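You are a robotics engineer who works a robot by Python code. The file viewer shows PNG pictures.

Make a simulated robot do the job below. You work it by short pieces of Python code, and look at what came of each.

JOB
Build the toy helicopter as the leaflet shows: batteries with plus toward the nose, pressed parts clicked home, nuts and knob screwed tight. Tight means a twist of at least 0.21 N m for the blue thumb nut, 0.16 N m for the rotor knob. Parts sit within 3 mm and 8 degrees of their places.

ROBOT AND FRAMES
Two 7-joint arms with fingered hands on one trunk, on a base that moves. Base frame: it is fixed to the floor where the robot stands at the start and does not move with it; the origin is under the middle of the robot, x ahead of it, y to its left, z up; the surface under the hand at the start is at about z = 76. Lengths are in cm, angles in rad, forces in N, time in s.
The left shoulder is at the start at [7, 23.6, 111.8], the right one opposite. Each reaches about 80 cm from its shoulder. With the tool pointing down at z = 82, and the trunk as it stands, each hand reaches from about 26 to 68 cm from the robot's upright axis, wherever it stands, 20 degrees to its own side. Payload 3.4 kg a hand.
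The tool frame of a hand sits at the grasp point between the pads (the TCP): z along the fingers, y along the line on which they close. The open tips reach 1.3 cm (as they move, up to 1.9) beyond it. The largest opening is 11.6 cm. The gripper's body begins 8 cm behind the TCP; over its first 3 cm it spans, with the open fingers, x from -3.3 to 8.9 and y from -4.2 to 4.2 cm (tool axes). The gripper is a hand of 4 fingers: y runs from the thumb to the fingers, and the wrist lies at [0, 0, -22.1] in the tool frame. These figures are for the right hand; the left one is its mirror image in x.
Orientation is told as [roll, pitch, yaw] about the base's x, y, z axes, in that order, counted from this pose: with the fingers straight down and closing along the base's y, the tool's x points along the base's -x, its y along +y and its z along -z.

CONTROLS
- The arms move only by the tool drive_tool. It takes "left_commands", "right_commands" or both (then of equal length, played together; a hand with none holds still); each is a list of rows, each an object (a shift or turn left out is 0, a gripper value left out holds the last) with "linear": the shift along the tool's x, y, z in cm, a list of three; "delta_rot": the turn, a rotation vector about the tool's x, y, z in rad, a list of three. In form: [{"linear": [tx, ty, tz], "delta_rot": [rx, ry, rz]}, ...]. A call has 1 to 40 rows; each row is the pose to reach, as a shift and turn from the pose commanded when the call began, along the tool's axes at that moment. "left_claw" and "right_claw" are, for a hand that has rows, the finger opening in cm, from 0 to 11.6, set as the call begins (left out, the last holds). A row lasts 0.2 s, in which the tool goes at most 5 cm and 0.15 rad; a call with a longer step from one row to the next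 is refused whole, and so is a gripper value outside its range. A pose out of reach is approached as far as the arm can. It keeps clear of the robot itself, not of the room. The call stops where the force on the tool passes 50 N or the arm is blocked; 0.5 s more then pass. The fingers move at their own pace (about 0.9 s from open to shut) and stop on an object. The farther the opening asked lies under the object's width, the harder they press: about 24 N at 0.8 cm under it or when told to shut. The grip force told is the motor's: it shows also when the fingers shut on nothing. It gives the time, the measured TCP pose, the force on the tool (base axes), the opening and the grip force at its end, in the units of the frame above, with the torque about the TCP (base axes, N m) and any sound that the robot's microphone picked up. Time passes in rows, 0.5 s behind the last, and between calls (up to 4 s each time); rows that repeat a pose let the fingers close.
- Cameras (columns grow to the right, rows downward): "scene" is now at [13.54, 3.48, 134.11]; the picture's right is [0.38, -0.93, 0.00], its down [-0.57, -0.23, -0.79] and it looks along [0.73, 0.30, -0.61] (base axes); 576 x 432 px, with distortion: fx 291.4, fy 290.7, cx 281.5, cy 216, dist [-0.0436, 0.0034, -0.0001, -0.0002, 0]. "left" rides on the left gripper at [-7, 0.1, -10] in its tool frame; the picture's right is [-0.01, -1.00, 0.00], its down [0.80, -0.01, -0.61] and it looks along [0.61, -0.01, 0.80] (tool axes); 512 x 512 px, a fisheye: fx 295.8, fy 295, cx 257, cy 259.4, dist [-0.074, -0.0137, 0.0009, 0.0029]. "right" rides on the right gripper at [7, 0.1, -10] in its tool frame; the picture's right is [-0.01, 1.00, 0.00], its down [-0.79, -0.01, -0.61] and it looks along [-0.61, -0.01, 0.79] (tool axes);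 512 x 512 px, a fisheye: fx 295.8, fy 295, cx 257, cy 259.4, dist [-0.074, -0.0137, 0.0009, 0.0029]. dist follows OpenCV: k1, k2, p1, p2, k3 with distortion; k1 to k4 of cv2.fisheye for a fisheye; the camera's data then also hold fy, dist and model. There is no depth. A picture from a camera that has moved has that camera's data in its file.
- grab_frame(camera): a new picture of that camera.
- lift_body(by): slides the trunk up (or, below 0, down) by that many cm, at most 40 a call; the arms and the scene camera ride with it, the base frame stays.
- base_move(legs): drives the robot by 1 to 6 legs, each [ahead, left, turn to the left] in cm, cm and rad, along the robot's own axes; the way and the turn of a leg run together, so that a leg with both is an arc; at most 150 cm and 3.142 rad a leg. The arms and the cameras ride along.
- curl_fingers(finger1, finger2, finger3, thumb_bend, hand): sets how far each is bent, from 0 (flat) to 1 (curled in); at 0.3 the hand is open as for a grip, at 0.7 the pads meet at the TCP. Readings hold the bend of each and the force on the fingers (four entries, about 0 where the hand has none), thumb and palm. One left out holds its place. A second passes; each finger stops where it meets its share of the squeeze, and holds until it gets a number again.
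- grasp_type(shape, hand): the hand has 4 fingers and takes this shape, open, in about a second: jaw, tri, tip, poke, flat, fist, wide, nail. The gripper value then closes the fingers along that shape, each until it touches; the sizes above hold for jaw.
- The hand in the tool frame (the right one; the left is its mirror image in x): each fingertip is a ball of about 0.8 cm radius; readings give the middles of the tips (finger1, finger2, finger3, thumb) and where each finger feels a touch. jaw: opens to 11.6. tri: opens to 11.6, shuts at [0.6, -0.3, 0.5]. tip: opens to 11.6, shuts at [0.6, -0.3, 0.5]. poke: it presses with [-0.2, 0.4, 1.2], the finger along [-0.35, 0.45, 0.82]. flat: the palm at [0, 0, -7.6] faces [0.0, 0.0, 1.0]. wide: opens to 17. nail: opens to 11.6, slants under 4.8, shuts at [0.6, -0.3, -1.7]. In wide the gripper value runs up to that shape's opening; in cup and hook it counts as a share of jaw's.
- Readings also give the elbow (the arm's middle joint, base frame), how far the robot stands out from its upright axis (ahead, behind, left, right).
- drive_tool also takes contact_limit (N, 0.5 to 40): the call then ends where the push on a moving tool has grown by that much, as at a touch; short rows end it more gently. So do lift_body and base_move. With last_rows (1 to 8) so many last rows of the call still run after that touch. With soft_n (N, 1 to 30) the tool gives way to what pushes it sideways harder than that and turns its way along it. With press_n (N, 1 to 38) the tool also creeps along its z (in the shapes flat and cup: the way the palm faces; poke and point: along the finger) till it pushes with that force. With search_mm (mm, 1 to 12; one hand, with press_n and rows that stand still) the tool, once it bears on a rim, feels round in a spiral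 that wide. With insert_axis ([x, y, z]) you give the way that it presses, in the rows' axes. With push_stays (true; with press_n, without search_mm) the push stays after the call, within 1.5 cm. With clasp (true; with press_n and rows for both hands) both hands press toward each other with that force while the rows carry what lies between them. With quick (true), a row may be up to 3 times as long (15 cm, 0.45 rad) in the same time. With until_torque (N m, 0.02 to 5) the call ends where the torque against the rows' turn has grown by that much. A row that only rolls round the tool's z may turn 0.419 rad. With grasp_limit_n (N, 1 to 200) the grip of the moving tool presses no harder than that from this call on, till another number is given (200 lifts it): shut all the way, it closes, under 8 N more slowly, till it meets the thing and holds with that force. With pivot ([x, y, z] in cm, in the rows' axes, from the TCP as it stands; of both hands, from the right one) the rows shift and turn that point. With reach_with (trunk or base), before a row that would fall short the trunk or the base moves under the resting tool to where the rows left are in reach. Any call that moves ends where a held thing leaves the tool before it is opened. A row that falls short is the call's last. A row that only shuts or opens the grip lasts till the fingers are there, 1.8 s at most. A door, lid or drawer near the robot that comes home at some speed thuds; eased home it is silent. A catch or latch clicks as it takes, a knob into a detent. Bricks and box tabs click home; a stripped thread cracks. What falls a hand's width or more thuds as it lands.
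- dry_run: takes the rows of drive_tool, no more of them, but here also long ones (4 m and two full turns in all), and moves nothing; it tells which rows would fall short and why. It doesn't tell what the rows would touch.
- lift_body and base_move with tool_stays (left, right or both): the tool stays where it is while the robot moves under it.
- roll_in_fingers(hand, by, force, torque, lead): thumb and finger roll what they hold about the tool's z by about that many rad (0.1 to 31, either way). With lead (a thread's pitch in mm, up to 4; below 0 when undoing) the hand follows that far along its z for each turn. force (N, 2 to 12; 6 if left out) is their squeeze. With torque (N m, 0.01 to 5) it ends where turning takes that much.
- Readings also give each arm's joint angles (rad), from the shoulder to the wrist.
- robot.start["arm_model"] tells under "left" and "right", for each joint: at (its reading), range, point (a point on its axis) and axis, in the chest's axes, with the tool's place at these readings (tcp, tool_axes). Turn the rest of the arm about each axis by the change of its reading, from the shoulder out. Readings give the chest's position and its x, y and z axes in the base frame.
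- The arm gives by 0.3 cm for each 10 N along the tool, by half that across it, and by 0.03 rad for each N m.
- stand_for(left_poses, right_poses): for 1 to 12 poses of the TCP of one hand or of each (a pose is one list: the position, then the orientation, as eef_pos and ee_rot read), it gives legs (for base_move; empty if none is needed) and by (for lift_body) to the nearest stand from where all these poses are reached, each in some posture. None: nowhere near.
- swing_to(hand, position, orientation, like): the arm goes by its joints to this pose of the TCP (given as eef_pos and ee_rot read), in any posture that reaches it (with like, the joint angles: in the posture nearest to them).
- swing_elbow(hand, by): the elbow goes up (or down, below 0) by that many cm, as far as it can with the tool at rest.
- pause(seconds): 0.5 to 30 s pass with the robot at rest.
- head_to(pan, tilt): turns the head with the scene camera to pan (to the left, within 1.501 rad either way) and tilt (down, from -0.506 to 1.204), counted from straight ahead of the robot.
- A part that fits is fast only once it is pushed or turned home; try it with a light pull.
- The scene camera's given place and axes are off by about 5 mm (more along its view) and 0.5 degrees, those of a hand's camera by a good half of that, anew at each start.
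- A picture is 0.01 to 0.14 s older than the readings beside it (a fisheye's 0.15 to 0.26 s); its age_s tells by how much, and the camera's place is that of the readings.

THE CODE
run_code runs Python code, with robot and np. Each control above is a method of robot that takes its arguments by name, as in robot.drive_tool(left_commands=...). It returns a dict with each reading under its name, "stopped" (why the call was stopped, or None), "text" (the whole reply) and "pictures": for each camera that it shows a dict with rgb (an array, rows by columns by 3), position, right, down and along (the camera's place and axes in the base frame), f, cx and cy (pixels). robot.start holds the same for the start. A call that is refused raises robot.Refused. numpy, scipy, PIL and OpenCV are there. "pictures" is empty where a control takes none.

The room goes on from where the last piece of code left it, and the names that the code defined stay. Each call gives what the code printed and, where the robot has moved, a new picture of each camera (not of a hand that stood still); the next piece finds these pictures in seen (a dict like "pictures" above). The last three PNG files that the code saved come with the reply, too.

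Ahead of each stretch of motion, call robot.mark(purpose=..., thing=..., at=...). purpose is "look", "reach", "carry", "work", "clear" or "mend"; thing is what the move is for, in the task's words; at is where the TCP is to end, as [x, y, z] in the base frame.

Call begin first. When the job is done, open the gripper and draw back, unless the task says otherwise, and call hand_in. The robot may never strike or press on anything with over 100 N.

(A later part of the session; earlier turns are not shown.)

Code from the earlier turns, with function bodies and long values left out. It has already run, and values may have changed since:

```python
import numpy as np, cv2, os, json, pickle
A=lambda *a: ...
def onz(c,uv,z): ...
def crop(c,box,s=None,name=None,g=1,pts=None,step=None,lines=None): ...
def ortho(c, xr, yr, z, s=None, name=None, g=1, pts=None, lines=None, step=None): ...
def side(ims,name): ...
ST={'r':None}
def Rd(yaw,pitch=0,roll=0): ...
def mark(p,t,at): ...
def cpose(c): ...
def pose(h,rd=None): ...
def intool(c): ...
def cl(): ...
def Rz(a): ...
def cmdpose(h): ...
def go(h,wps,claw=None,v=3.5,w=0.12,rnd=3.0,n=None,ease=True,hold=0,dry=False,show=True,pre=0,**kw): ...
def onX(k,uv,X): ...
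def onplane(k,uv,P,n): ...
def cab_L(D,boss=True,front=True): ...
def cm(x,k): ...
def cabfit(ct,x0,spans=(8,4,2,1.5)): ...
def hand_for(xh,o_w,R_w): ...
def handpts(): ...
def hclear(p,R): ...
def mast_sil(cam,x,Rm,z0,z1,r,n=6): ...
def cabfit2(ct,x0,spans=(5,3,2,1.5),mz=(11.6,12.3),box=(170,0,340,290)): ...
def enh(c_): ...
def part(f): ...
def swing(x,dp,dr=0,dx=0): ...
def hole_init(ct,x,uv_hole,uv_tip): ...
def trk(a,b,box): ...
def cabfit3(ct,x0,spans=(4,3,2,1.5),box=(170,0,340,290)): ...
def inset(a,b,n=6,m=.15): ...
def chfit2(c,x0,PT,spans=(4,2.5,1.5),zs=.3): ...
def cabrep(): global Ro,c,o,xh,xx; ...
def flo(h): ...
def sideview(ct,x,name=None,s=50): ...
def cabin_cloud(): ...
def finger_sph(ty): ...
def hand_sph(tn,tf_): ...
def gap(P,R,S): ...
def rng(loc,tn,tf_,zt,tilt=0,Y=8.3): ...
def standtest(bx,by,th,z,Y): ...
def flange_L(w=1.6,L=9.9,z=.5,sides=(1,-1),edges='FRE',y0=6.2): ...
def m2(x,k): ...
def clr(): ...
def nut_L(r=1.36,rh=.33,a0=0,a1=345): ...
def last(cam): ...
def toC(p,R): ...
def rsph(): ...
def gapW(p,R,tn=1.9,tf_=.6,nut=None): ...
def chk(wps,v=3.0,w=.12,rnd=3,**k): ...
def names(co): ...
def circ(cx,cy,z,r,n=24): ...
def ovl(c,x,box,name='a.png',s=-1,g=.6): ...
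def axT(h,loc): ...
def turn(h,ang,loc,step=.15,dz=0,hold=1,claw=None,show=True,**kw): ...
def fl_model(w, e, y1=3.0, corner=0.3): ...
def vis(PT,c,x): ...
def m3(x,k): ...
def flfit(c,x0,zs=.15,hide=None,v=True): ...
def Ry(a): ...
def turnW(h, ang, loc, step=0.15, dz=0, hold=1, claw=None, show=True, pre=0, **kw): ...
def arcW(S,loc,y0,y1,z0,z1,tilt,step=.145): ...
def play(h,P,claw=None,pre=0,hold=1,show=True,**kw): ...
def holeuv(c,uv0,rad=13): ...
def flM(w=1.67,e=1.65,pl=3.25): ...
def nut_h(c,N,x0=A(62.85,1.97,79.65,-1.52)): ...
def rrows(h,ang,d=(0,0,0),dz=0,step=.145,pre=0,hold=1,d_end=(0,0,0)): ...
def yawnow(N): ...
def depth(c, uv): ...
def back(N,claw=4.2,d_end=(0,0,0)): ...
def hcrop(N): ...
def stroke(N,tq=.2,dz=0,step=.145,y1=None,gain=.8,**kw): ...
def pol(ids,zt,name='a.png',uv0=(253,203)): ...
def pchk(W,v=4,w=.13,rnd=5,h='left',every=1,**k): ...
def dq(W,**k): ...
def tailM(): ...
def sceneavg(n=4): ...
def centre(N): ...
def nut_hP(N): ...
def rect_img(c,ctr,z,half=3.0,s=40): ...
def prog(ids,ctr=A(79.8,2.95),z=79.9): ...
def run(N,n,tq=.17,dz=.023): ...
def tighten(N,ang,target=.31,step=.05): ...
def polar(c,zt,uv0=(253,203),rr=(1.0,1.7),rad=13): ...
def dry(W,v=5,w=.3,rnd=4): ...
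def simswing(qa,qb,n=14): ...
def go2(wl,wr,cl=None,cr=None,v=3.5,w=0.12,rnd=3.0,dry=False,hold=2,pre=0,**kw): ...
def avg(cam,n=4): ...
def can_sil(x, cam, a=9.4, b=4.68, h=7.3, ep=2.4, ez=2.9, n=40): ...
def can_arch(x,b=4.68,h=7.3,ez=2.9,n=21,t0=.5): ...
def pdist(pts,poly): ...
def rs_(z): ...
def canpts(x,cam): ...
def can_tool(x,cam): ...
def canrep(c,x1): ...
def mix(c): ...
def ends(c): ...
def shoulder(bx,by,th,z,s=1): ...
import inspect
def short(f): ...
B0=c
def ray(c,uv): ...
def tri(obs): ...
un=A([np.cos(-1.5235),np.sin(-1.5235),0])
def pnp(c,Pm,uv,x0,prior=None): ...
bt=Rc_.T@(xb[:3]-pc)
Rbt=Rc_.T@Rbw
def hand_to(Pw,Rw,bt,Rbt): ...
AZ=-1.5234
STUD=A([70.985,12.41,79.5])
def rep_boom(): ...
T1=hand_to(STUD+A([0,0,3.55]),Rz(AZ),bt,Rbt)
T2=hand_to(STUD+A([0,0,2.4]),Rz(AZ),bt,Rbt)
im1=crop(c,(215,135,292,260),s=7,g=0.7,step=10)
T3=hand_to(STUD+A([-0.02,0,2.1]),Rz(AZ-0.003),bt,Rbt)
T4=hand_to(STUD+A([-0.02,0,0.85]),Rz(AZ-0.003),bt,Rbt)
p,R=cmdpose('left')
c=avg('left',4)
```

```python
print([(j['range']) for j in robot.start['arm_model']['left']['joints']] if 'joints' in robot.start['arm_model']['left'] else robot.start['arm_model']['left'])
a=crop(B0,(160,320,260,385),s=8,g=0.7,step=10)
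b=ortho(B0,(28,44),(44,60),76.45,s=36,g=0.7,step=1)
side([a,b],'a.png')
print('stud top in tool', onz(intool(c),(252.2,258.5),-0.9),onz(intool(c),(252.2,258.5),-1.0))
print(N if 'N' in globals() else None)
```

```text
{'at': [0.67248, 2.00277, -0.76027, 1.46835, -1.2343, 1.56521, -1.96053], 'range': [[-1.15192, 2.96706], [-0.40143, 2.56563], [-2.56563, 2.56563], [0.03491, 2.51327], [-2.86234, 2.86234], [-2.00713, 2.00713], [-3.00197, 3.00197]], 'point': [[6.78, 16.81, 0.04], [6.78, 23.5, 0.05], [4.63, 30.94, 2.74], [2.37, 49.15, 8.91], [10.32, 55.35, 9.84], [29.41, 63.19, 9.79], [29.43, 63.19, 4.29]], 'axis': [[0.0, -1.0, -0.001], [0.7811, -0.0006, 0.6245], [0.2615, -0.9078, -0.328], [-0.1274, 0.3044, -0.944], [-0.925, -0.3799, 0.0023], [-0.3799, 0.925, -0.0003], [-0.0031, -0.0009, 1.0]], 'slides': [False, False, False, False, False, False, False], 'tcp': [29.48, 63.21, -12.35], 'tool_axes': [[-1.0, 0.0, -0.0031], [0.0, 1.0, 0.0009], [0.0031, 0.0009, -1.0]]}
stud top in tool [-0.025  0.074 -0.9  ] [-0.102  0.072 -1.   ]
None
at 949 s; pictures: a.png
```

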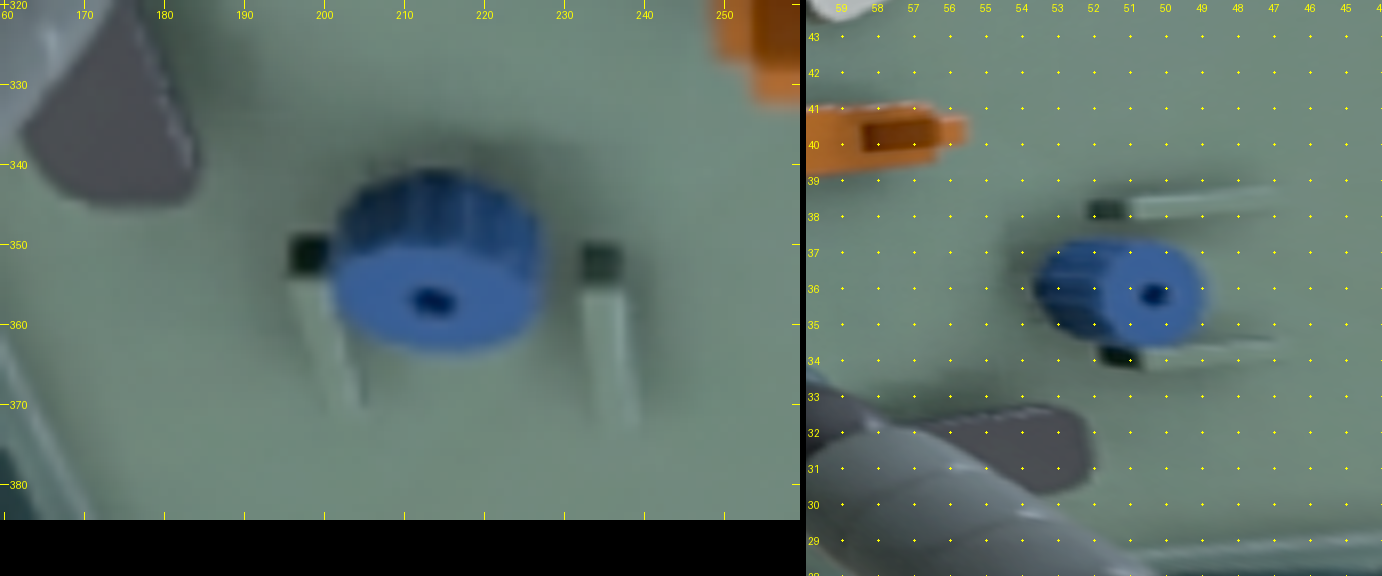

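```python
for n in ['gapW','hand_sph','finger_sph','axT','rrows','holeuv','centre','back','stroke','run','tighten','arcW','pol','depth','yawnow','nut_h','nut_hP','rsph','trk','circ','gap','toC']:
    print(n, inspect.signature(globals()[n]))
for f in (gapW,axT,holeuv,centre,back,stroke): short(f)
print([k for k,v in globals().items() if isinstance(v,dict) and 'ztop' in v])
```

```text
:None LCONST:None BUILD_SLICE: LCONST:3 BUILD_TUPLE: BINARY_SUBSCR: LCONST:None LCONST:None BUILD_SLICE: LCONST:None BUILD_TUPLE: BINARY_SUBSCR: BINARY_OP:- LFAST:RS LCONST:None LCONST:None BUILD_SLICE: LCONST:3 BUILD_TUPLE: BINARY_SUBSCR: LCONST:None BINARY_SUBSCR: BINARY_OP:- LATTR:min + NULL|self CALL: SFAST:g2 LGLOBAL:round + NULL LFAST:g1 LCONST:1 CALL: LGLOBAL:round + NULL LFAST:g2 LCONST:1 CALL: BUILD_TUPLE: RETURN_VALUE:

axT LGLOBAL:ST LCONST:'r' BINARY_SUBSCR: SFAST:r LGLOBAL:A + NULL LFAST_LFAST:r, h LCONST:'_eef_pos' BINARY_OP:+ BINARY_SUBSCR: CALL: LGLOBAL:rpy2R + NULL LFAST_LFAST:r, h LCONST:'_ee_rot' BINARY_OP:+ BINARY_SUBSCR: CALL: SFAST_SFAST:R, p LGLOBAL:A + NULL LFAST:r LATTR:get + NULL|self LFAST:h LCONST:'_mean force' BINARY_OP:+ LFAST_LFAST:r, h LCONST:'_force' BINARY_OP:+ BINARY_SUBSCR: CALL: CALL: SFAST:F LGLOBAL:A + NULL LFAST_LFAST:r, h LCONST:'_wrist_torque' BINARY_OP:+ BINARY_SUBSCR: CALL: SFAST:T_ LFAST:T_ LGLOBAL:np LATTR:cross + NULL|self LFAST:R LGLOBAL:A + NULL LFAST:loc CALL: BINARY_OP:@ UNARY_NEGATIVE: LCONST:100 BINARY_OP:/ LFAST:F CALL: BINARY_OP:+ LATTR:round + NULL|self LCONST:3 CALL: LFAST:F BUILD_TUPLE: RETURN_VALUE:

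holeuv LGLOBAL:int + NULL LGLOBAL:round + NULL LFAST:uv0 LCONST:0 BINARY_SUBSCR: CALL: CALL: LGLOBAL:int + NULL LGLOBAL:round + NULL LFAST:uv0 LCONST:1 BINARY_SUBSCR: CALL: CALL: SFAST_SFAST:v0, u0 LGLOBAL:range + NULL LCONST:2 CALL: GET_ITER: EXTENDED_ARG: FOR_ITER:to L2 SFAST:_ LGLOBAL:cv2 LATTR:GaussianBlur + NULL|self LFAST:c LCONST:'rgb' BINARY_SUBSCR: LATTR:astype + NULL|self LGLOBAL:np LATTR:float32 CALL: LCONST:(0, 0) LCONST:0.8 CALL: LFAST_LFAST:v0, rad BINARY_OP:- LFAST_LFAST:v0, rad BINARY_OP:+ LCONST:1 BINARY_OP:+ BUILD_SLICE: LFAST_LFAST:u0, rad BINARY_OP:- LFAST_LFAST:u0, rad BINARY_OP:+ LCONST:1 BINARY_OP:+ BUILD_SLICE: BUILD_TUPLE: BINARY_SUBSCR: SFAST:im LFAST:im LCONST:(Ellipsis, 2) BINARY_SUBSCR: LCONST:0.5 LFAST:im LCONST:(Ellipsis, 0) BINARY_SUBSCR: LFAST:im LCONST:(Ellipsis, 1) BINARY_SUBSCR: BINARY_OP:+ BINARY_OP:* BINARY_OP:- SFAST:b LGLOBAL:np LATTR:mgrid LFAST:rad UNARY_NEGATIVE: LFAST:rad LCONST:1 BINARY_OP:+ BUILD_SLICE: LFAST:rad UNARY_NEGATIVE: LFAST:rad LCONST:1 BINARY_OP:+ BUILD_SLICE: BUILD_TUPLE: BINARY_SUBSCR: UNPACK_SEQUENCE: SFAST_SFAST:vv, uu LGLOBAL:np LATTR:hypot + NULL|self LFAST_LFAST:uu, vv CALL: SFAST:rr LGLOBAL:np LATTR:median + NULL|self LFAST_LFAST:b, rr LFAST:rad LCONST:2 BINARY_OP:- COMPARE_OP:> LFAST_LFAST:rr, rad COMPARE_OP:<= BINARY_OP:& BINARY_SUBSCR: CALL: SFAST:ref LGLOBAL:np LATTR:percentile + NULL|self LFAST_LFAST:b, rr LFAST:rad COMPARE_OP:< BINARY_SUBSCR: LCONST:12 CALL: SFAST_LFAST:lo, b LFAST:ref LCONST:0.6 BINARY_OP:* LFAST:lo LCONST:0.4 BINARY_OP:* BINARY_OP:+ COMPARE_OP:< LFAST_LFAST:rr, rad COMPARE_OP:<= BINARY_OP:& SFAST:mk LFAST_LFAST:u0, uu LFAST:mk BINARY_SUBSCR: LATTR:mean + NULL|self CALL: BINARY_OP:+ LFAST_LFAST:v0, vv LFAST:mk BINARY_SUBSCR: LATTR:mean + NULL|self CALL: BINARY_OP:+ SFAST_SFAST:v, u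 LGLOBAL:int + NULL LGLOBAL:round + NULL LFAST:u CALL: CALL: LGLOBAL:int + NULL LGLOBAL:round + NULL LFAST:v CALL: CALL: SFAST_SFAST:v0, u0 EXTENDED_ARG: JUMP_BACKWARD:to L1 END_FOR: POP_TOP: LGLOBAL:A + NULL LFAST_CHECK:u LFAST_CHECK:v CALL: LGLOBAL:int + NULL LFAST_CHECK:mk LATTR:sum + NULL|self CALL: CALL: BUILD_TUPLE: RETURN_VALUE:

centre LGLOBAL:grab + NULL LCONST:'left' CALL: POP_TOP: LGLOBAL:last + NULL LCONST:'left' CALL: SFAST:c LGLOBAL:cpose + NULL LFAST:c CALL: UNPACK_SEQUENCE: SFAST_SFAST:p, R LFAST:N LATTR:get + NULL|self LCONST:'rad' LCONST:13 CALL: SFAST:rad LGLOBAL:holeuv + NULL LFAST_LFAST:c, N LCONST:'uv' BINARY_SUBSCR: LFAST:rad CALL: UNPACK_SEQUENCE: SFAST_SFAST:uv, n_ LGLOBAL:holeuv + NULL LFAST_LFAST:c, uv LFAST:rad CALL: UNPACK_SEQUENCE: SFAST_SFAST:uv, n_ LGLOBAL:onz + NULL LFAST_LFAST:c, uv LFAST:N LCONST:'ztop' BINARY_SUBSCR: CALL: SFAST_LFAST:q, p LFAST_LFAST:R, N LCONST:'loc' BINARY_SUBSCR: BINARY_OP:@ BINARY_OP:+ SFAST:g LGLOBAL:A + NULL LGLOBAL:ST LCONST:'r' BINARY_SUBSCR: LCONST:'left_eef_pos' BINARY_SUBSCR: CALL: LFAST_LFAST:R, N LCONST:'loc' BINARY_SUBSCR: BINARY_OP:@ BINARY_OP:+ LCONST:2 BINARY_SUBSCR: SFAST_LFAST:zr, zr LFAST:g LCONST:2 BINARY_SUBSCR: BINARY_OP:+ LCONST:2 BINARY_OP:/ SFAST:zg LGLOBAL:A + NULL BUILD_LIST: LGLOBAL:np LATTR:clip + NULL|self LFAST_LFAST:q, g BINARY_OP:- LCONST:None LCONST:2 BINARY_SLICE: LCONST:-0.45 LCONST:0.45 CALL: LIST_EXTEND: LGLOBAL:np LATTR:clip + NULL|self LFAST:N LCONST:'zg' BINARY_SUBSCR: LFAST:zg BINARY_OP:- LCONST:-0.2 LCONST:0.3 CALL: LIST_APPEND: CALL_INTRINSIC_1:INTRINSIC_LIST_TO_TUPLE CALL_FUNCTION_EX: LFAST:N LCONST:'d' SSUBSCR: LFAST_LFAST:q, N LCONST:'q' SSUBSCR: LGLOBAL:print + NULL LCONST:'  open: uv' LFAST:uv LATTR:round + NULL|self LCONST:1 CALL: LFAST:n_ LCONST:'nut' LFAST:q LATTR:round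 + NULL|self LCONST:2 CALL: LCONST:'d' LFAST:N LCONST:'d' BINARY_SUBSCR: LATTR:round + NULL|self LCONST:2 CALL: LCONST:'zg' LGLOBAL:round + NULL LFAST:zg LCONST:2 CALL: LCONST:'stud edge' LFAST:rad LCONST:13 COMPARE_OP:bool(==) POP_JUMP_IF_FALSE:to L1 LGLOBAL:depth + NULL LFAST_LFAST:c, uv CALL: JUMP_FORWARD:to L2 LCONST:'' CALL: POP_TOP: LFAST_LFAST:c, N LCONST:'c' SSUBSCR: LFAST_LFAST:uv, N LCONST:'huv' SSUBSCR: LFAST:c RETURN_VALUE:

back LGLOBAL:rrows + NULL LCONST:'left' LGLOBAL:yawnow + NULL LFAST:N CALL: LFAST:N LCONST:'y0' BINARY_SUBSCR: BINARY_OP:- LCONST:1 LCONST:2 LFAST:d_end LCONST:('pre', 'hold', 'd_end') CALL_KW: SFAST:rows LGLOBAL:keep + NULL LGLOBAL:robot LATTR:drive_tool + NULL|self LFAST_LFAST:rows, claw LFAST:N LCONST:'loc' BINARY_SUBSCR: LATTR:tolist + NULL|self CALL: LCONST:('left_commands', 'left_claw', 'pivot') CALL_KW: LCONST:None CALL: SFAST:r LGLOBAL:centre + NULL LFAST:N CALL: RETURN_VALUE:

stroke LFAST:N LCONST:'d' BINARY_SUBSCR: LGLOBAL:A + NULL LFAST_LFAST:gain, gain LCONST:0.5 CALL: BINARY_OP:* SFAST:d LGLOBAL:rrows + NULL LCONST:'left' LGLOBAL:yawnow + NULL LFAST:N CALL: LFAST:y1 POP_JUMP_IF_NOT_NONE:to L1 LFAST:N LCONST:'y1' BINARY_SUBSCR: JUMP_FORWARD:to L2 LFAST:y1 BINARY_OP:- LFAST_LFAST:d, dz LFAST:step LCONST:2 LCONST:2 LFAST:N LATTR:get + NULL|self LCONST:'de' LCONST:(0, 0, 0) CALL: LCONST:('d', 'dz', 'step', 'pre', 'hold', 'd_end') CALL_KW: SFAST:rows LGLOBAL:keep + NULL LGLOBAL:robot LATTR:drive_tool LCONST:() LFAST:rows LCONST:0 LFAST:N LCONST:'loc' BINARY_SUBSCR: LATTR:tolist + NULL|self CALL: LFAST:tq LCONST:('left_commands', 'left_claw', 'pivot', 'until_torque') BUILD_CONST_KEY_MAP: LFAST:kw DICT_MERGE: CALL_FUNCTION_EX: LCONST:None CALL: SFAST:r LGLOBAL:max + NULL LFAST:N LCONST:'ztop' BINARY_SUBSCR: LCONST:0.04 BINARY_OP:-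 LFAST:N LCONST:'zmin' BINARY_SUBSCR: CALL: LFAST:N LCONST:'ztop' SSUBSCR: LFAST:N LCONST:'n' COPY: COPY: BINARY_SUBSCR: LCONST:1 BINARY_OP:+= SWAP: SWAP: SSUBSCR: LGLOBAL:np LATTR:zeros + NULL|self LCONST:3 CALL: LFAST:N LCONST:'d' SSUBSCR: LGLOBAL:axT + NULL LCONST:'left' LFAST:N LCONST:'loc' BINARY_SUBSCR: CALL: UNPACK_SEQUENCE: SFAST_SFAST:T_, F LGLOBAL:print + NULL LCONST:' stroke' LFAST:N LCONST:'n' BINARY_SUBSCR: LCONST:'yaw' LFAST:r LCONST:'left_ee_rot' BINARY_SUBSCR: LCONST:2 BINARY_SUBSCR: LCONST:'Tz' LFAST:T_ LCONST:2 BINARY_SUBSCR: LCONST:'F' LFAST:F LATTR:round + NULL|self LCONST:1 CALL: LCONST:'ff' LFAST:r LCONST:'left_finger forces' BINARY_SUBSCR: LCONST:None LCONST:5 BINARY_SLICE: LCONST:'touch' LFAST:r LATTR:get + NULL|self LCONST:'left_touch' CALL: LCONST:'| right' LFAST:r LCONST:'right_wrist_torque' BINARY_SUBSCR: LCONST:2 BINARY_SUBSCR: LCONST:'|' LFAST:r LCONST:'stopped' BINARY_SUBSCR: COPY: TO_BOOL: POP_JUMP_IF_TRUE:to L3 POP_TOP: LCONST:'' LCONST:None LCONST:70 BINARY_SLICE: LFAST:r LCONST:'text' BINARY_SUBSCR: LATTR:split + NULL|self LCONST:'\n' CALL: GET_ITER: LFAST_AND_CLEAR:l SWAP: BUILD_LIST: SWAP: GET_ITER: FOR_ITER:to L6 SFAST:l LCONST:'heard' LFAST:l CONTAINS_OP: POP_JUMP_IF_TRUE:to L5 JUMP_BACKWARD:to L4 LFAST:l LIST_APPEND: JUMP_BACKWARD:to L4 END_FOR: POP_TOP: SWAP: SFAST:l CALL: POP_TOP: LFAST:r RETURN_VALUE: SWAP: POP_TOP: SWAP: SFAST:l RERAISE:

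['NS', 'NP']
at 949 s; pictures: none, as the robot has not moved
```

```python
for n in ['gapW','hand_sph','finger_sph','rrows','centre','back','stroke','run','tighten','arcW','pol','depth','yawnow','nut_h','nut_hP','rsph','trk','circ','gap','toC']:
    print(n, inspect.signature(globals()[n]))
for f in (rrows,run,tighten,yawnow): short(f)
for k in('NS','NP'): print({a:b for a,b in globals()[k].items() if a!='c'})
```

```text
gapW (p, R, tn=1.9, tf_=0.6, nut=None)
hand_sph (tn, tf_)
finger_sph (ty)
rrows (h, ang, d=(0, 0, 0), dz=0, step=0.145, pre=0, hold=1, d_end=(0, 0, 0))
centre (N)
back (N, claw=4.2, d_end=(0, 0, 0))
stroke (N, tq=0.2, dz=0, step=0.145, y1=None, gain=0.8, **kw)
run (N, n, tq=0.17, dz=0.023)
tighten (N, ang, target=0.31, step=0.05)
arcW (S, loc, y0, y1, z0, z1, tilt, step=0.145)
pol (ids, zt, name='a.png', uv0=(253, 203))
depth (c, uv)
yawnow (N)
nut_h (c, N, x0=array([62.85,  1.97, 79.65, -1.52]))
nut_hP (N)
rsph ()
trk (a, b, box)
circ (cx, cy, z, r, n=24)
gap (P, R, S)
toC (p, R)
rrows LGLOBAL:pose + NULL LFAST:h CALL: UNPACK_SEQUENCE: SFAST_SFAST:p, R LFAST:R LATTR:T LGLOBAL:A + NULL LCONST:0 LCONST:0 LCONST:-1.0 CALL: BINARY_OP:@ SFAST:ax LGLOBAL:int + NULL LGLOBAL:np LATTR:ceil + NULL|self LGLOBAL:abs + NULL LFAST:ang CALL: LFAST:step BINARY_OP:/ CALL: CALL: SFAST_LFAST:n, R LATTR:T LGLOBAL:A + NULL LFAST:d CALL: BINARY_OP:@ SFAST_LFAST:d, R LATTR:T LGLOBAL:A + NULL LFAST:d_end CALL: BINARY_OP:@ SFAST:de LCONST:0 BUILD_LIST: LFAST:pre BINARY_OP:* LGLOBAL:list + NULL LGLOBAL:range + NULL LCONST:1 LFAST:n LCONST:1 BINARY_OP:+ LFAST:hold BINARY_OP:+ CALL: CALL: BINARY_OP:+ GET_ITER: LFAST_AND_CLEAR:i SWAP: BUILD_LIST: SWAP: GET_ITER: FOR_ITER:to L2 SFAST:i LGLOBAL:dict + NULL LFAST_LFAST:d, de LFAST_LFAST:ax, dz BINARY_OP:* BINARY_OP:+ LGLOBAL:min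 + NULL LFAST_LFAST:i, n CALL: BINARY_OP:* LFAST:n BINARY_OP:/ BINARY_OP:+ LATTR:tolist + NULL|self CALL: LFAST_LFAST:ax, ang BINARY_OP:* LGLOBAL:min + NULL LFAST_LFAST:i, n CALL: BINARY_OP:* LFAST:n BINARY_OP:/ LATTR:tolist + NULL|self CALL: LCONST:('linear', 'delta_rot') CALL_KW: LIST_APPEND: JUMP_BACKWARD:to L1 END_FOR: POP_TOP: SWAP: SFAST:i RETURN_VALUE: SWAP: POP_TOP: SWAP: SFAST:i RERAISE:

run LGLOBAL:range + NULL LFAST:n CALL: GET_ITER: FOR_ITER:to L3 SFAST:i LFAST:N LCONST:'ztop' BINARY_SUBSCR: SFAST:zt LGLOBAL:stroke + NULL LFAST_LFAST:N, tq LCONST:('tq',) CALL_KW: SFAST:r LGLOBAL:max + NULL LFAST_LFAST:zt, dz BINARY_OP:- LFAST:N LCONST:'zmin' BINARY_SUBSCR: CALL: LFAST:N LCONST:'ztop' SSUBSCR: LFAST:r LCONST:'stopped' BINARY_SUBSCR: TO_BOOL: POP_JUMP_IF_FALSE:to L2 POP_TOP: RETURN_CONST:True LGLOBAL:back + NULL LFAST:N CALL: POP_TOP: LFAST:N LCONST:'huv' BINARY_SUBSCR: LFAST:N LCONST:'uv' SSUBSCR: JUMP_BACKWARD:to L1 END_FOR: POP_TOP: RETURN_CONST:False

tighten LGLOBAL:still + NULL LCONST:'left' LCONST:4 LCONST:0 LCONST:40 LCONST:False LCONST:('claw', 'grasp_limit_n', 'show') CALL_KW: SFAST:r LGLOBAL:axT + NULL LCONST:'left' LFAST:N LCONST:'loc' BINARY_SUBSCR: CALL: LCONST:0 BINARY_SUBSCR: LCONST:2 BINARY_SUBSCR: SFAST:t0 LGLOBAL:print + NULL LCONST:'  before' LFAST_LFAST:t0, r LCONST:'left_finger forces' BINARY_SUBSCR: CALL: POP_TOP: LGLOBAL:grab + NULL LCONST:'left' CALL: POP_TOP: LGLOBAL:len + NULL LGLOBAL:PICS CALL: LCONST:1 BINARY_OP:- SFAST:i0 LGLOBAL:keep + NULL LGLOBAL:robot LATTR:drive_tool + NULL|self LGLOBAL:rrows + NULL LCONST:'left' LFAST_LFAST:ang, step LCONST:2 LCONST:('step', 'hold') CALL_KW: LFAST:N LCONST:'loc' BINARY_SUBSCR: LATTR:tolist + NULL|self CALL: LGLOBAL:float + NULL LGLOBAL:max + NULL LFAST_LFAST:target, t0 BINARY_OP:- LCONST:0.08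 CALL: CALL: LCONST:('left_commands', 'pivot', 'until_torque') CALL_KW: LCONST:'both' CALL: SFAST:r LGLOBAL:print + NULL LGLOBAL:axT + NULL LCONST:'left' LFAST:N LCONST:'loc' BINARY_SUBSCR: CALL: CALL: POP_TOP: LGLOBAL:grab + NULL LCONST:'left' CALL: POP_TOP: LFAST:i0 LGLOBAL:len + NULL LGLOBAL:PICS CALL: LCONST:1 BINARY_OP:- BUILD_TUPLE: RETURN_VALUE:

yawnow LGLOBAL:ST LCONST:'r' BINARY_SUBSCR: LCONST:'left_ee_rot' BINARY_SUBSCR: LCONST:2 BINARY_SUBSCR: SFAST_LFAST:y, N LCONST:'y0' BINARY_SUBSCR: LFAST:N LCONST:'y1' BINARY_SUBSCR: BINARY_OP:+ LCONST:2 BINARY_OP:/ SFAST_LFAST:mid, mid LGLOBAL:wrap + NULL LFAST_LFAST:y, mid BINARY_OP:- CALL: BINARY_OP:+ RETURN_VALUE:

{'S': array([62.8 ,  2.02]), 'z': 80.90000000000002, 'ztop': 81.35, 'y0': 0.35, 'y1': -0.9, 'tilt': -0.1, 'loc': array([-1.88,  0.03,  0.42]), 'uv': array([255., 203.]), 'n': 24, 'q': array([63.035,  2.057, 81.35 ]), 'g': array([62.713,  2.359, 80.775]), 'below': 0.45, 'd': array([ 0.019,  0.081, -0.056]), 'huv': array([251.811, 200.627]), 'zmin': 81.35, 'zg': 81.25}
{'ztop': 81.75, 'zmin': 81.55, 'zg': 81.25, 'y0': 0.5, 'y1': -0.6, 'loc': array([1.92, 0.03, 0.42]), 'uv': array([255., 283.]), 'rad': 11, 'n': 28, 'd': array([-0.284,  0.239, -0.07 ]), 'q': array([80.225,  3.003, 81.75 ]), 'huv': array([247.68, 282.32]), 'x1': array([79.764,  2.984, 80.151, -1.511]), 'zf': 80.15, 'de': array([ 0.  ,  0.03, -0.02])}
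at 949 s; pictures: none, as the robot has not moved
```

```python
for f in (gapW,hand_sph,finger_sph,depth): short(f)
```

```text
gapW LGLOBAL:hand_sph + NULL LFAST_LFAST:tn, tf_ CALL: SFAST:S LFAST:nut POP_JUMP_IF_NONE:to L1 LGLOBAL:np LATTR:vstack + NULL|self LFAST_LFAST:S, nut LCONST:0 BINARY_SUBSCR: LFAST:nut LCONST:1 BINARY_SUBSCR: LFAST:nut LCONST:2 BINARY_SUBSCR: LCONST:0.7 BINARY_OP:+ LCONST:1.6 BUILD_LIST: BUILD_LIST: CALL: SFAST:S LGLOBAL:toC + NULL LFAST_LFAST:p, R CALL: UNPACK_SEQUENCE: SFAST_SFAST:P, Rr LGLOBAL:gap + NULL LFAST_LFAST:P, Rr LFAST:S CALL: SFAST:g1 LFAST_LFAST:p, S LCONST:None LCONST:None BUILD_SLICE: LCONST:None LCONST:3 BUILD_SLICE: BUILD_TUPLE: BINARY_SUBSCR: LFAST:R LATTR:T BINARY_OP:@ BINARY_OP:+ SFAST:W LGLOBAL:rsph + NULL CALL: SFAST:RS LGLOBAL:np LATTR:linalg LATTR:norm + NULL|self LFAST:W LCONST:None LCONST:None BUILD_SLICE: LCONST:None BUILD_TUPLE: BINARY_SUBSCR: LFAST:RS LCONST:None LCONST:None LCONST:None BUILD_SLICE: LCONST:None LCONST:3 BUILD_SLICE: BUILD_TUPLE: BINARY_SUBSCR: BINARY_OP:- LCONST:2 LCONST:('axis',) CALL_KW: LFAST:S LCONST:None LCONST:None BUILD_SLICE: LCONST:3 BUILD_TUPLE: BINARY_SUBSCR: LCONST:None LCONST:None BUILD_SLICE: LCONST:None BUILD_TUPLE: BINARY_SUBSCR: BINARY_OP:- LFAST:RS LCONST:None LCONST:None BUILD_SLICE: LCONST:3 BUILD_TUPLE: BINARY_SUBSCR: LCONST:None BINARY_SUBSCR: BINARY_OP:- LATTR:min + NULL|self CALL: SFAST:g2 LGLOBAL:round + NULL LFAST:g1 LCONST:1 CALL: LGLOBAL:round + NULL LFAST:g2 LCONST:1 CALL: BUILD_TUPLE: RETURN_VALUE:

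hand_sph BUILD_LIST: SFAST:S LCONST:-1.9 LFAST:tn BUILD_TUPLE: LCONST:1.9 LFAST:tf_ BUILD_TUPLE: BUILD_TUPLE: GET_ITER: FOR_ITER:to L4 UNPACK_SEQUENCE: SFAST_SFAST:x, ty LGLOBAL:finger_sph + NULL LFAST:ty CALL: SFAST:f LCONST:(1, -1) GET_ITER: FOR_ITER:to L3 SFAST_LFAST:s, S LATTR:append + NULL|self LGLOBAL:np LATTR:c_ LGLOBAL:np LATTR:full + NULL|self LGLOBAL:len + NULL LFAST:f CALL: LFAST:x CALL: LFAST_LFAST:s, f LCONST:None LCONST:None BUILD_SLICE: LCONST:0 BUILD_TUPLE: BINARY_SUBSCR: BINARY_OP:* LFAST:f LCONST:None LCONST:None BUILD_SLICE: LCONST:1 BUILD_TUPLE: BINARY_SUBSCR: LFAST:f LCONST:None LCONST:None BUILD_SLICE: LCONST:2 BUILD_TUPLE: BINARY_SUBSCR: BUILD_TUPLE: BINARY_SUBSCR: CALL: POP_TOP: JUMP_BACKWARD:to L2 END_FOR: POP_TOP: JUMP_BACKWARD:to L1 END_FOR: POP_TOP: LFAST:S LATTR:append + NULL|self LGLOBAL:A + NULL LCONST:(-2, 0, 2) GET_ITER: LFAST_AND_CLEAR:x LFAST_AND_CLEAR:y LFAST_AND_CLEAR:z SWAP: BUILD_LIST: SWAP: GET_ITER: FOR_ITER:to L10 SFAST:x LCONST:(-2.9, -1, 1, 2.9) GET_ITER: GET_ITER: FOR_ITER:to L9 SFAST:y LCONST:(-8.9, -10.5, -12) GET_ITER: GET_ITER: FOR_ITER:to L8 SFAST_LFAST:z, x LFAST_LFAST:y, z LCONST:1.3 BUILD_TUPLE: LIST_APPEND: JUMP_BACKWARD:to L7 END_FOR: POP_TOP: JUMP_BACKWARD:to L6 END_FOR: POP_TOP: JUMP_BACKWARD:to L5 END_FOR: POP_TOP: SWAP: SFAST:z SFAST:y SFAST:x CALL: CALL: POP_TOP: LFAST:S LATTR:append + NULL|self LGLOBAL:A + NULL LCONST:(-4.5, -6, -7.8) GET_ITER: LFAST_AND_CLEAR:x LFAST_AND_CLEAR:y LFAST_AND_CLEAR:z SWAP: BUILD_LIST: SWAP: GET_ITER: FOR_ITER:to L16 SFAST:x LCONST:(-0.8, 0.8) GET_ITER: GET_ITER: FOR_ITER:to L15 SFAST:y LCONST:(-10, -11.5, -13) GET_ITER: GET_ITER: FOR_ITER:to L14 SFAST_LFAST:z, x LFAST_LFAST:y, z LCONST:1.2 BUILD_TUPLE: LIST_APPEND: JUMP_BACKWARD:to L13 END_FOR: POP_TOP: JUMP_BACKWARD:to L12 END_FOR: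 POP_TOP: JUMP_BACKWARD:to L11 END_FOR: POP_TOP: SWAP: SFAST:z SFAST:y SFAST:x CALL: CALL: POP_TOP: LFAST:S LATTR:append + NULL|self LGLOBAL:A + NULL LCONST:(-14, -16, -18) GET_ITER: LFAST_AND_CLEAR:z SWAP: BUILD_LIST: SWAP: GET_ITER: FOR_ITER:to L18 SFAST:z LCONST:0 LCONST:0 LFAST:z LCONST:3.8 BUILD_TUPLE: LIST_APPEND: JUMP_BACKWARD:to L17 END_FOR: POP_TOP: SWAP: SFAST:z CALL: CALL: POP_TOP: LGLOBAL:np LATTR:vstack + NULL|self LFAST:S CALL: RETURN_VALUE: SWAP: POP_TOP: SWAP: SFAST:z SFAST:y SFAST:x RERAISE: SWAP: POP_TOP: SWAP: SFAST:z SFAST:y SFAST:x RERAISE: SWAP: POP_TOP: SWAP: SFAST:z RERAISE:

finger_sph LGLOBAL:np LATTR:interp + NULL|self LFAST:ty BUILD_LIST: LCONST:(0.65, 1.39, 2.95, 6.6) LIST_EXTEND: BUILD_LIST: LCONST:(1.7, 2.5, 3.8, 6.6) LIST_EXTEND: CALL: SFAST:dj LGLOBAL:np LATTR:interp + NULL|self LFAST:ty BUILD_LIST: LCONST:(0.65, 1.39, 2.95, 6.6) LIST_EXTEND: BUILD_LIST: LCONST:(3.5, 4.1, 4.9, 6.0) LIST_EXTEND: CALL: SFAST:mj LGLOBAL:A + NULL LFAST:ty LCONST:0.1 BINARY_OP:+ LCONST:0.5 LCONST:0.8 BUILD_TUPLE: LFAST:dj LCONST:-1.05 LCONST:0.88 BUILD_TUPLE: LFAST:mj LCONST:-3.75 LCONST:1.05 BUILD_TUPLE: LCONST:(2.7, -8, 1.15) BUILD_LIST: CALL: SFAST:K LGLOBAL:np LATTR:vstack + NULL|self LGLOBAL:range + NULL LCONST:3 CALL: GET_ITER: LFAST_AND_CLEAR:i SWAP: BUILD_LIST: SWAP: GET_ITER: FOR_ITER:to L2 SFAST:i LGLOBAL:np LATTR:linspace + NULL|self LFAST_LFAST:K, i BINARY_SUBSCR: LFAST_LFAST:K, i LCONST:1 BINARY_OP:+ BINARY_SUBSCR: LCONST:8 CALL: LIST_APPEND: JUMP_BACKWARD:to L1 END_FOR: POP_TOP: SWAP: SFAST:i CALL: RETURN_VALUE: SWAP: POP_TOP: SWAP: SFAST:i RERAISE:

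depth LFAST:uv UNPACK_SEQUENCE: SFAST_SFAST:u, v LFAST:c LCONST:'rgb' BINARY_SUBSCR: LATTR:astype + NULL|self LGLOBAL:np LATTR:float32 CALL: SFAST:im LGLOBAL:np LATTR:arange + NULL|self LCONST:-8 LCONST:8.1 LCONST:0.25 CALL: SFAST:vs LGLOBAL:np LATTR:mean + NULL|self LCONST:(-1.5, 0, 1.5) GET_ITER: LFAST_AND_CLEAR:k SWAP: BUILD_LIST: SWAP: GET_ITER: FOR_ITER:to L2 SFAST:k LGLOBAL:cv2 LATTR:remap + NULL|self LFAST:im LGLOBAL:np LATTR:full + NULL|self LGLOBAL:len + NULL LFAST:vs CALL: LCONST:1 BUILD_TUPLE: LFAST_LFAST:u, k BINARY_OP:+ LGLOBAL:np LATTR:float32 CALL: LFAST_LFAST:v, vs BINARY_OP:+ LCONST:None LCONST:None BUILD_SLICE: LCONST:None BUILD_TUPLE: BINARY_SUBSCR: LATTR:astype + NULL|self LGLOBAL:np LATTR:float32 CALL: LGLOBAL:cv2 LATTR:INTER_LINEAR CALL: LCONST:None LCONST:None BUILD_SLICE: LCONST:0 BUILD_TUPLE: BINARY_SUBSCR: LIST_APPEND: JUMP_BACKWARD:to L1 END_FOR: POP_TOP: SWAP: SFAST:k LCONST:0 CALL: SFAST:pr LFAST:pr LCONST:None LCONST:None BUILD_SLICE: LCONST:2 BUILD_TUPLE: BINARY_SUBSCR: LFAST:pr LCONST:None LCONST:None BUILD_SLICE: LCONST:0 BUILD_TUPLE: BINARY_SUBSCR: BINARY_OP:- LFAST:pr LATTR:sum + NULL|self LCONST:1 CALL: BINARY_OP:/ SFAST_LFAST:b, b LFAST:vs LCONST:-6 COMPARE_OP:> LFAST:vs LCONST:-3 COMPARE_OP:< BINARY_OP:& BINARY_SUBSCR: LATTR:mean + NULL|self CALL: SFAST_LFAST:lo, b LFAST:vs LCONST:4 COMPARE_OP:> LFAST:vs LCONST:6.5 COMPARE_OP:< BINARY_OP:& BINARY_SUBSCR: LATTR:mean + NULL|self CALL: SFAST:hi LGLOBAL:np LATTR:where + NULL|self LFAST_LFAST:b, lo LFAST:hi BINARY_OP:+ LCONST:2 BINARY_OP:/ COMPARE_OP:< LFAST:vs LCONST:6 COMPARE_OP:< BINARY_OP:& CALL: LCONST:0 BINARY_SUBSCR: SFAST:k LGLOBAL:len + NULL LFAST:k CALL: TO_BOOL: POP_JUMP_IF_FALSE:to L3 LGLOBAL:round + NULL LGLOBAL:float + NULL LFAST_LFAST:vs, k LATTR:max + NULL|self CALL: BINARY_SUBSCR: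 CALL: LCONST:1 CALL: RETURN_VALUE: LCONST:None RETURN_VALUE: SWAP: POP_TOP: SWAP: SFAST:k RERAISE:
at 949 s; pictures: none, as the robot has not moved
```

```python
x1=A([71.46,2.42,79.43,-1.5234])
locN=A([-1.88,0.03,0.42])
for zg in (81.5,):
  for dy in np.arange(-1.6,1.61,0.2):
    R=Rd(AZ+dy);p=A([STUD[0],STUD[1],zg])-R@locN
    print(round(dy,1),'closed',gapW(p,R,2.0,0.7),'open',gapW(p,R,2.9,2.9))
NB=A([36.05,52.3,77.3])
for yaw in (-3.14,-2.9,-3.3):
    R=Rd(yaw);T=NB-R@locN;T[2]=77.8
    p,R0_=cmdpose('left')
    W=[(p+A([0,0.3,4]),Rd(-1.53)),(A([68,24,91]),Rd(-1.8)),(A([56,44,92]),Rd(-2.4)),(T+A([1,0,7]),Rd(yaw)),(T,Rd(yaw))]
    pchk(W,v=4,w=0.13,rnd=4,every=3)
```

```text
-1.6 closed (np.float64(-0.1), np.float64(16.9)) open (np.float64(-0.6), np.float64(16.9))
-1.4 closed (np.float64(0.0), np.float64(16.9)) open (np.float64(-0.5), np.float64(16.9))
-1.2 closed (np.float64(0.3), np.float64(17.1)) open (np.float64(-0.1), np.float64(17.1))
-1.0 closed (np.float64(0.8), np.float64(16.4)) open (np.float64(0.5), np.float64(16.4))
-0.8 closed (np.float64(1.4), np.float64(15.4)) open (np.float64(1.2), np.float64(15.4))
-0.6 closed (np.float64(2.0), np.float64(14.6)) open (np.float64(1.9), np.float64(14.6))
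-0.4 closed (np.float64(2.6), np.float64(14.1)) open (np.float64(2.6), np.float64(14.1))
-0.2 closed (np.float64(3.0), np.float64(13.8)) open (np.float64(3.1), np.float64(13.8))
-0.0 closed (np.float64(3.5), np.float64(13.9)) open (np.float64(3.7), np.float64(13.9))
0.2 closed (np.float64(3.1), np.float64(13.8)) open (np.float64(3.2), np.float64(13.8))
0.4 closed (np.float64(2.6), np.float64(14.1)) open (np.float64(2.6), np.float64(14.1))
0.6 closed (np.float64(2.1), np.float64(14.7)) open (np.float64(2.0), np.float64(14.7))
0.8 closed (np.float64(1.4), np.float64(15.5)) open (np.float64(1.2), np.float64(15.5))
1.0 closed (np.float64(0.8), np.float64(16.6)) open (np.float64(0.5), np.float64(16.6))
1.2 closed (np.float64(0.3), np.float64(17.0)) open (np.float64(-0.1), np.float64(17.0))
1.4 closed (np.float64(-0.0), np.float64(16.9)) open (np.float64(-0.5), np.float64(16.9))
1.6 closed (np.float64(-0.1), np.float64(16.8)) open (np.float64(-0.6), np.float64(16.8))
leaflet hand/arm, cabin: [(18.9, 12.4, 1.8), (16.3, 17.0, 10.9), (11.5, 18.7, 21.0), (5.1, 18.1, 31.0), (7.9, 17.3, 39.1), (12.1, 19.5, 46.5), (14.4, 21.6, 49.4)]
q end [ 0.5   1.81 -2.01  2.2   0.17 -0.42 -0.11]
dry 20 every row is in reach
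leaflet hand/arm, cabin: [(18.9, 12.4, 1.8), (16.1, 17.1, 11.2), (11.2, 18.7, 21.5), (5.1, 18.1, 31.8), (8.7, 17.5, 40.3), (13.3, 21.1, 48.7), (14.2, 22.2, 49.9)]
q end [ 0.61  1.78 -2.13  2.15  0.16 -0.41  0.13]
dry 19 every row is in reach
leaflet hand/arm, cabin: [(18.9, 12.4, 1.8), (16.2, 17.1, 11.1), (11.3, 18.7, 21.4), (5.1, 18.1, 31.5), (7.8, 17.3, 38.7), (11.0, 18.4, 44.6), (13.7, 21.1, 49.2)]
q end [ 0.45  1.91 -1.93  2.29  0.26 -0.43 -0.37]
dry 21 every row is in reach
at 949 s; pictures: scene
```

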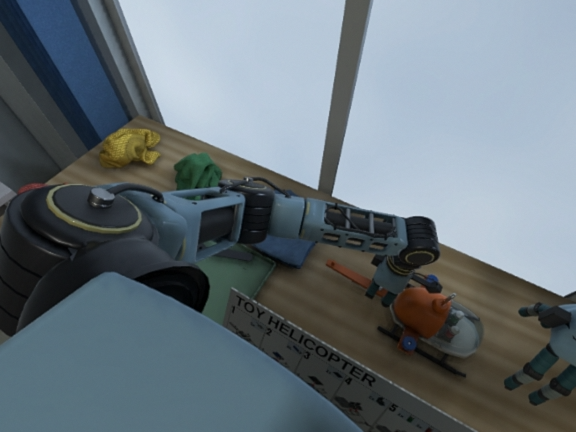

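```python
p,R=pose('left')
mark('clear','tail boom',p+A([0,0.3,4]))
go('left',[(p+A([0,0,0.02]),R)],n=1,ease=False,hold=2,claw=4.2,show=False)
print(ST['r']['left_gripper_width'],ST['r']['left_finger forces'])
yawB=-3.0;R=Rd(yawB);TB=NB-R@locN;TB[2]=77.8
p,_=cmdpose('left')
W=[(p+A([0,0.3,4]),Rd(-1.53)),(A([69,25,91]),Rd(-1.75)),(A([60,46,92]),Rd(-2.2)),(A([47,54,88]),Rd(-2.7)),(TB+A([0,0,5.5]),R)]
pchk(W,v=4,w=0.13,rnd=4,every=2)
```

```text
4.21 [0.0, 0.1, 0.2, 0.0, 0.1, 0.1]
leaflet hand/arm, cabin: [(18.9, 12.5, 1.8), (18.2, 15.9, 7.6), (16.1, 18.5, 14.8), (13.6, 20.0, 21.7), (11.0, 20.8, 28.5), (9.2, 21.7, 35.1), (9.7, 21.1, 40.2), (14.7, 22.0, 45.7), (14.3, 21.7, 48.9), (14.4, 22.0, 50.0)]
q end [ 0.62  2.03 -2.07  2.34  0.41 -0.42 -0.31]
dry 19 every row is in reach
at 950 s; pictures: scene, left
```

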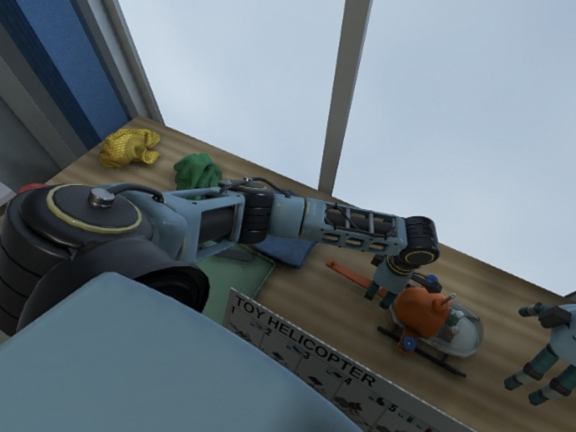

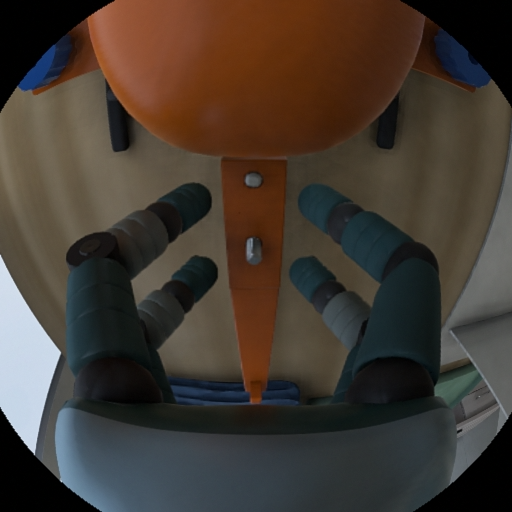

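```python
RELc=avg('left',3)
mark('reach','blue thumb nut',TB)
go('left',W,v=4,w=0.13,rnd=4,hold=2)
print(cl())
c=avg('left',5);NB0=c
crop(c,(156,100,356,300),s=5,g=0.8,step=10,name='a.png')
```

```text
t 954.3 | base [25.26, 12.3, -0.148] chest z 126.9 
  left [37.62, 52.92, 83.36] [0.004, 0.002, -3.002] F [-0.5, 0.2, -0.6] T [-0.01, 0.02, 0.01] w 4.22 gf 0.0 ff [0.1, 0.0, 0.0, 0.0, 0.1, 0.0] tip
    tips [[-1.93, 2.87, 0.51], [1.89, 2.91, 0.41], [1.97, -2.95, 0.54], [-1.85, -2.94, 0.47]] q [0.557, 2.026, -2.032, 2.337, 0.344, -0.398, -0.23] elb [33.1, 61.1, 134.56]
  > left_mean force: [-0.12, -0.11, -0.07]
22.4
at 954 s; pictures: scene, left, a.png
```

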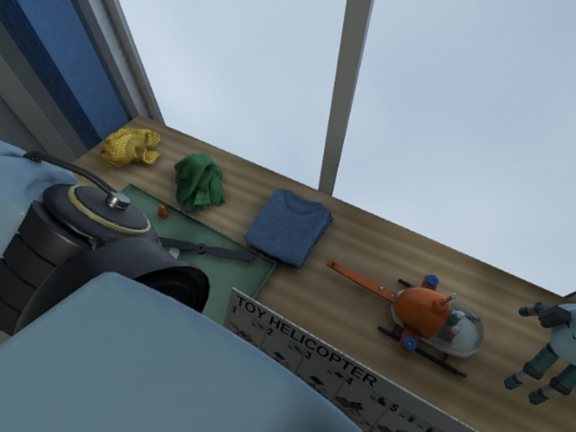

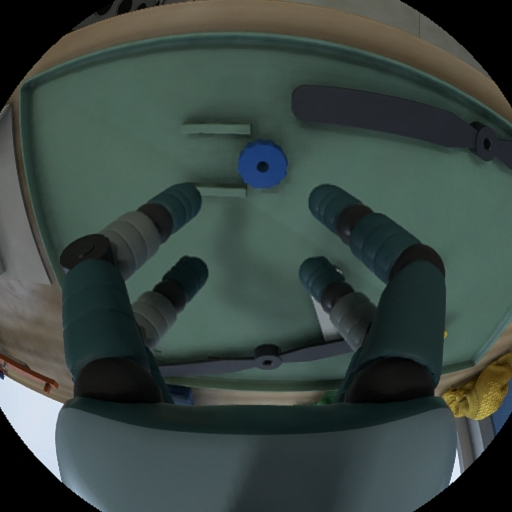

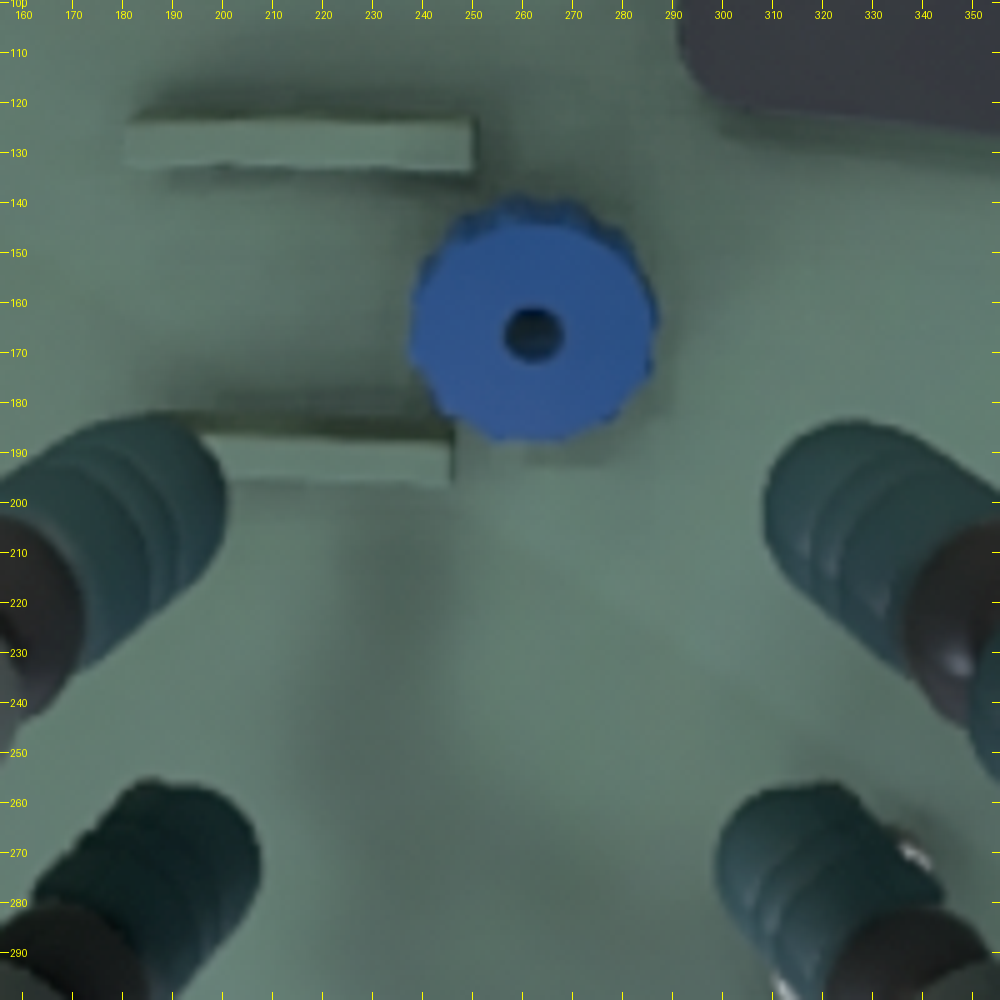

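```python
uv,n_=holeuv(c,(262,166.5),11);q=onz(c,uv,78.0);print(uv,n_,q,'dia',np.linalg.norm(onz(c,(237.5,166),78)-onz(c,(287,166),78)))
print('ribs',onz(c,(246,191),77.1),onz(c,(250,128.5),77.1),onz(c,(181,128.5),77.1))
R=Rd(-3.03);TB=q-R@locN;TB[2]=77.92;print(TB)
mark('reach','blue thumb nut',TB)
go('left',[(TB+A([0,0,2.5]),R),(TB,R)],v=1.5,rnd=1,hold=2,contact_limit=3)
c=avg('left',3);uv,n_=holeuv(c,(254,203),13);pc,Rc_=cpose(c);print(uv,onz(c,uv,78.0),pc+Rc_@locN)
crop(c,(176,150,336,300),s=5,g=0.8,step=10,name='a.png')
```

```text
[262.124 166.322] 121 [35.894 52.883 78.   ] dia 2.717312974257125
ribs [37.954 52.234 77.1  ] [33.993 51.925 77.1  ] [34.354 48.019 77.1  ]
[37.759 53.123 77.92 ]
t 958.0 | base [25.26, 12.3, -0.148] chest z 126.9 
  left [37.98, 53.13, 77.83] [0.001, -0.005, -3.024] F [0.4, 0.0, -0.3] T [0.0, 0.01, 0.04] w 4.22 gf 0.1 ff [0.0, 0.0, 0.0, 0.1, 0.0, 0.0] tip
    tips [[-1.93, 2.87, 0.51], [1.89, 2.91, 0.41], [1.97, -2.95, 0.54], [-1.85, -2.94, 0.47]] q [0.663, 1.801, -2.166, 2.155, 0.209, -0.412, -0.054] elb [35.94, 62.24, 129.08]
  > left_mean force: [-0.24, -0.06, -0.25]
[259.493 208.062] [36.115 52.854 78.   ] [36.059 52.618 77.549]
at 958 s; pictures: scene, left, a.png
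```

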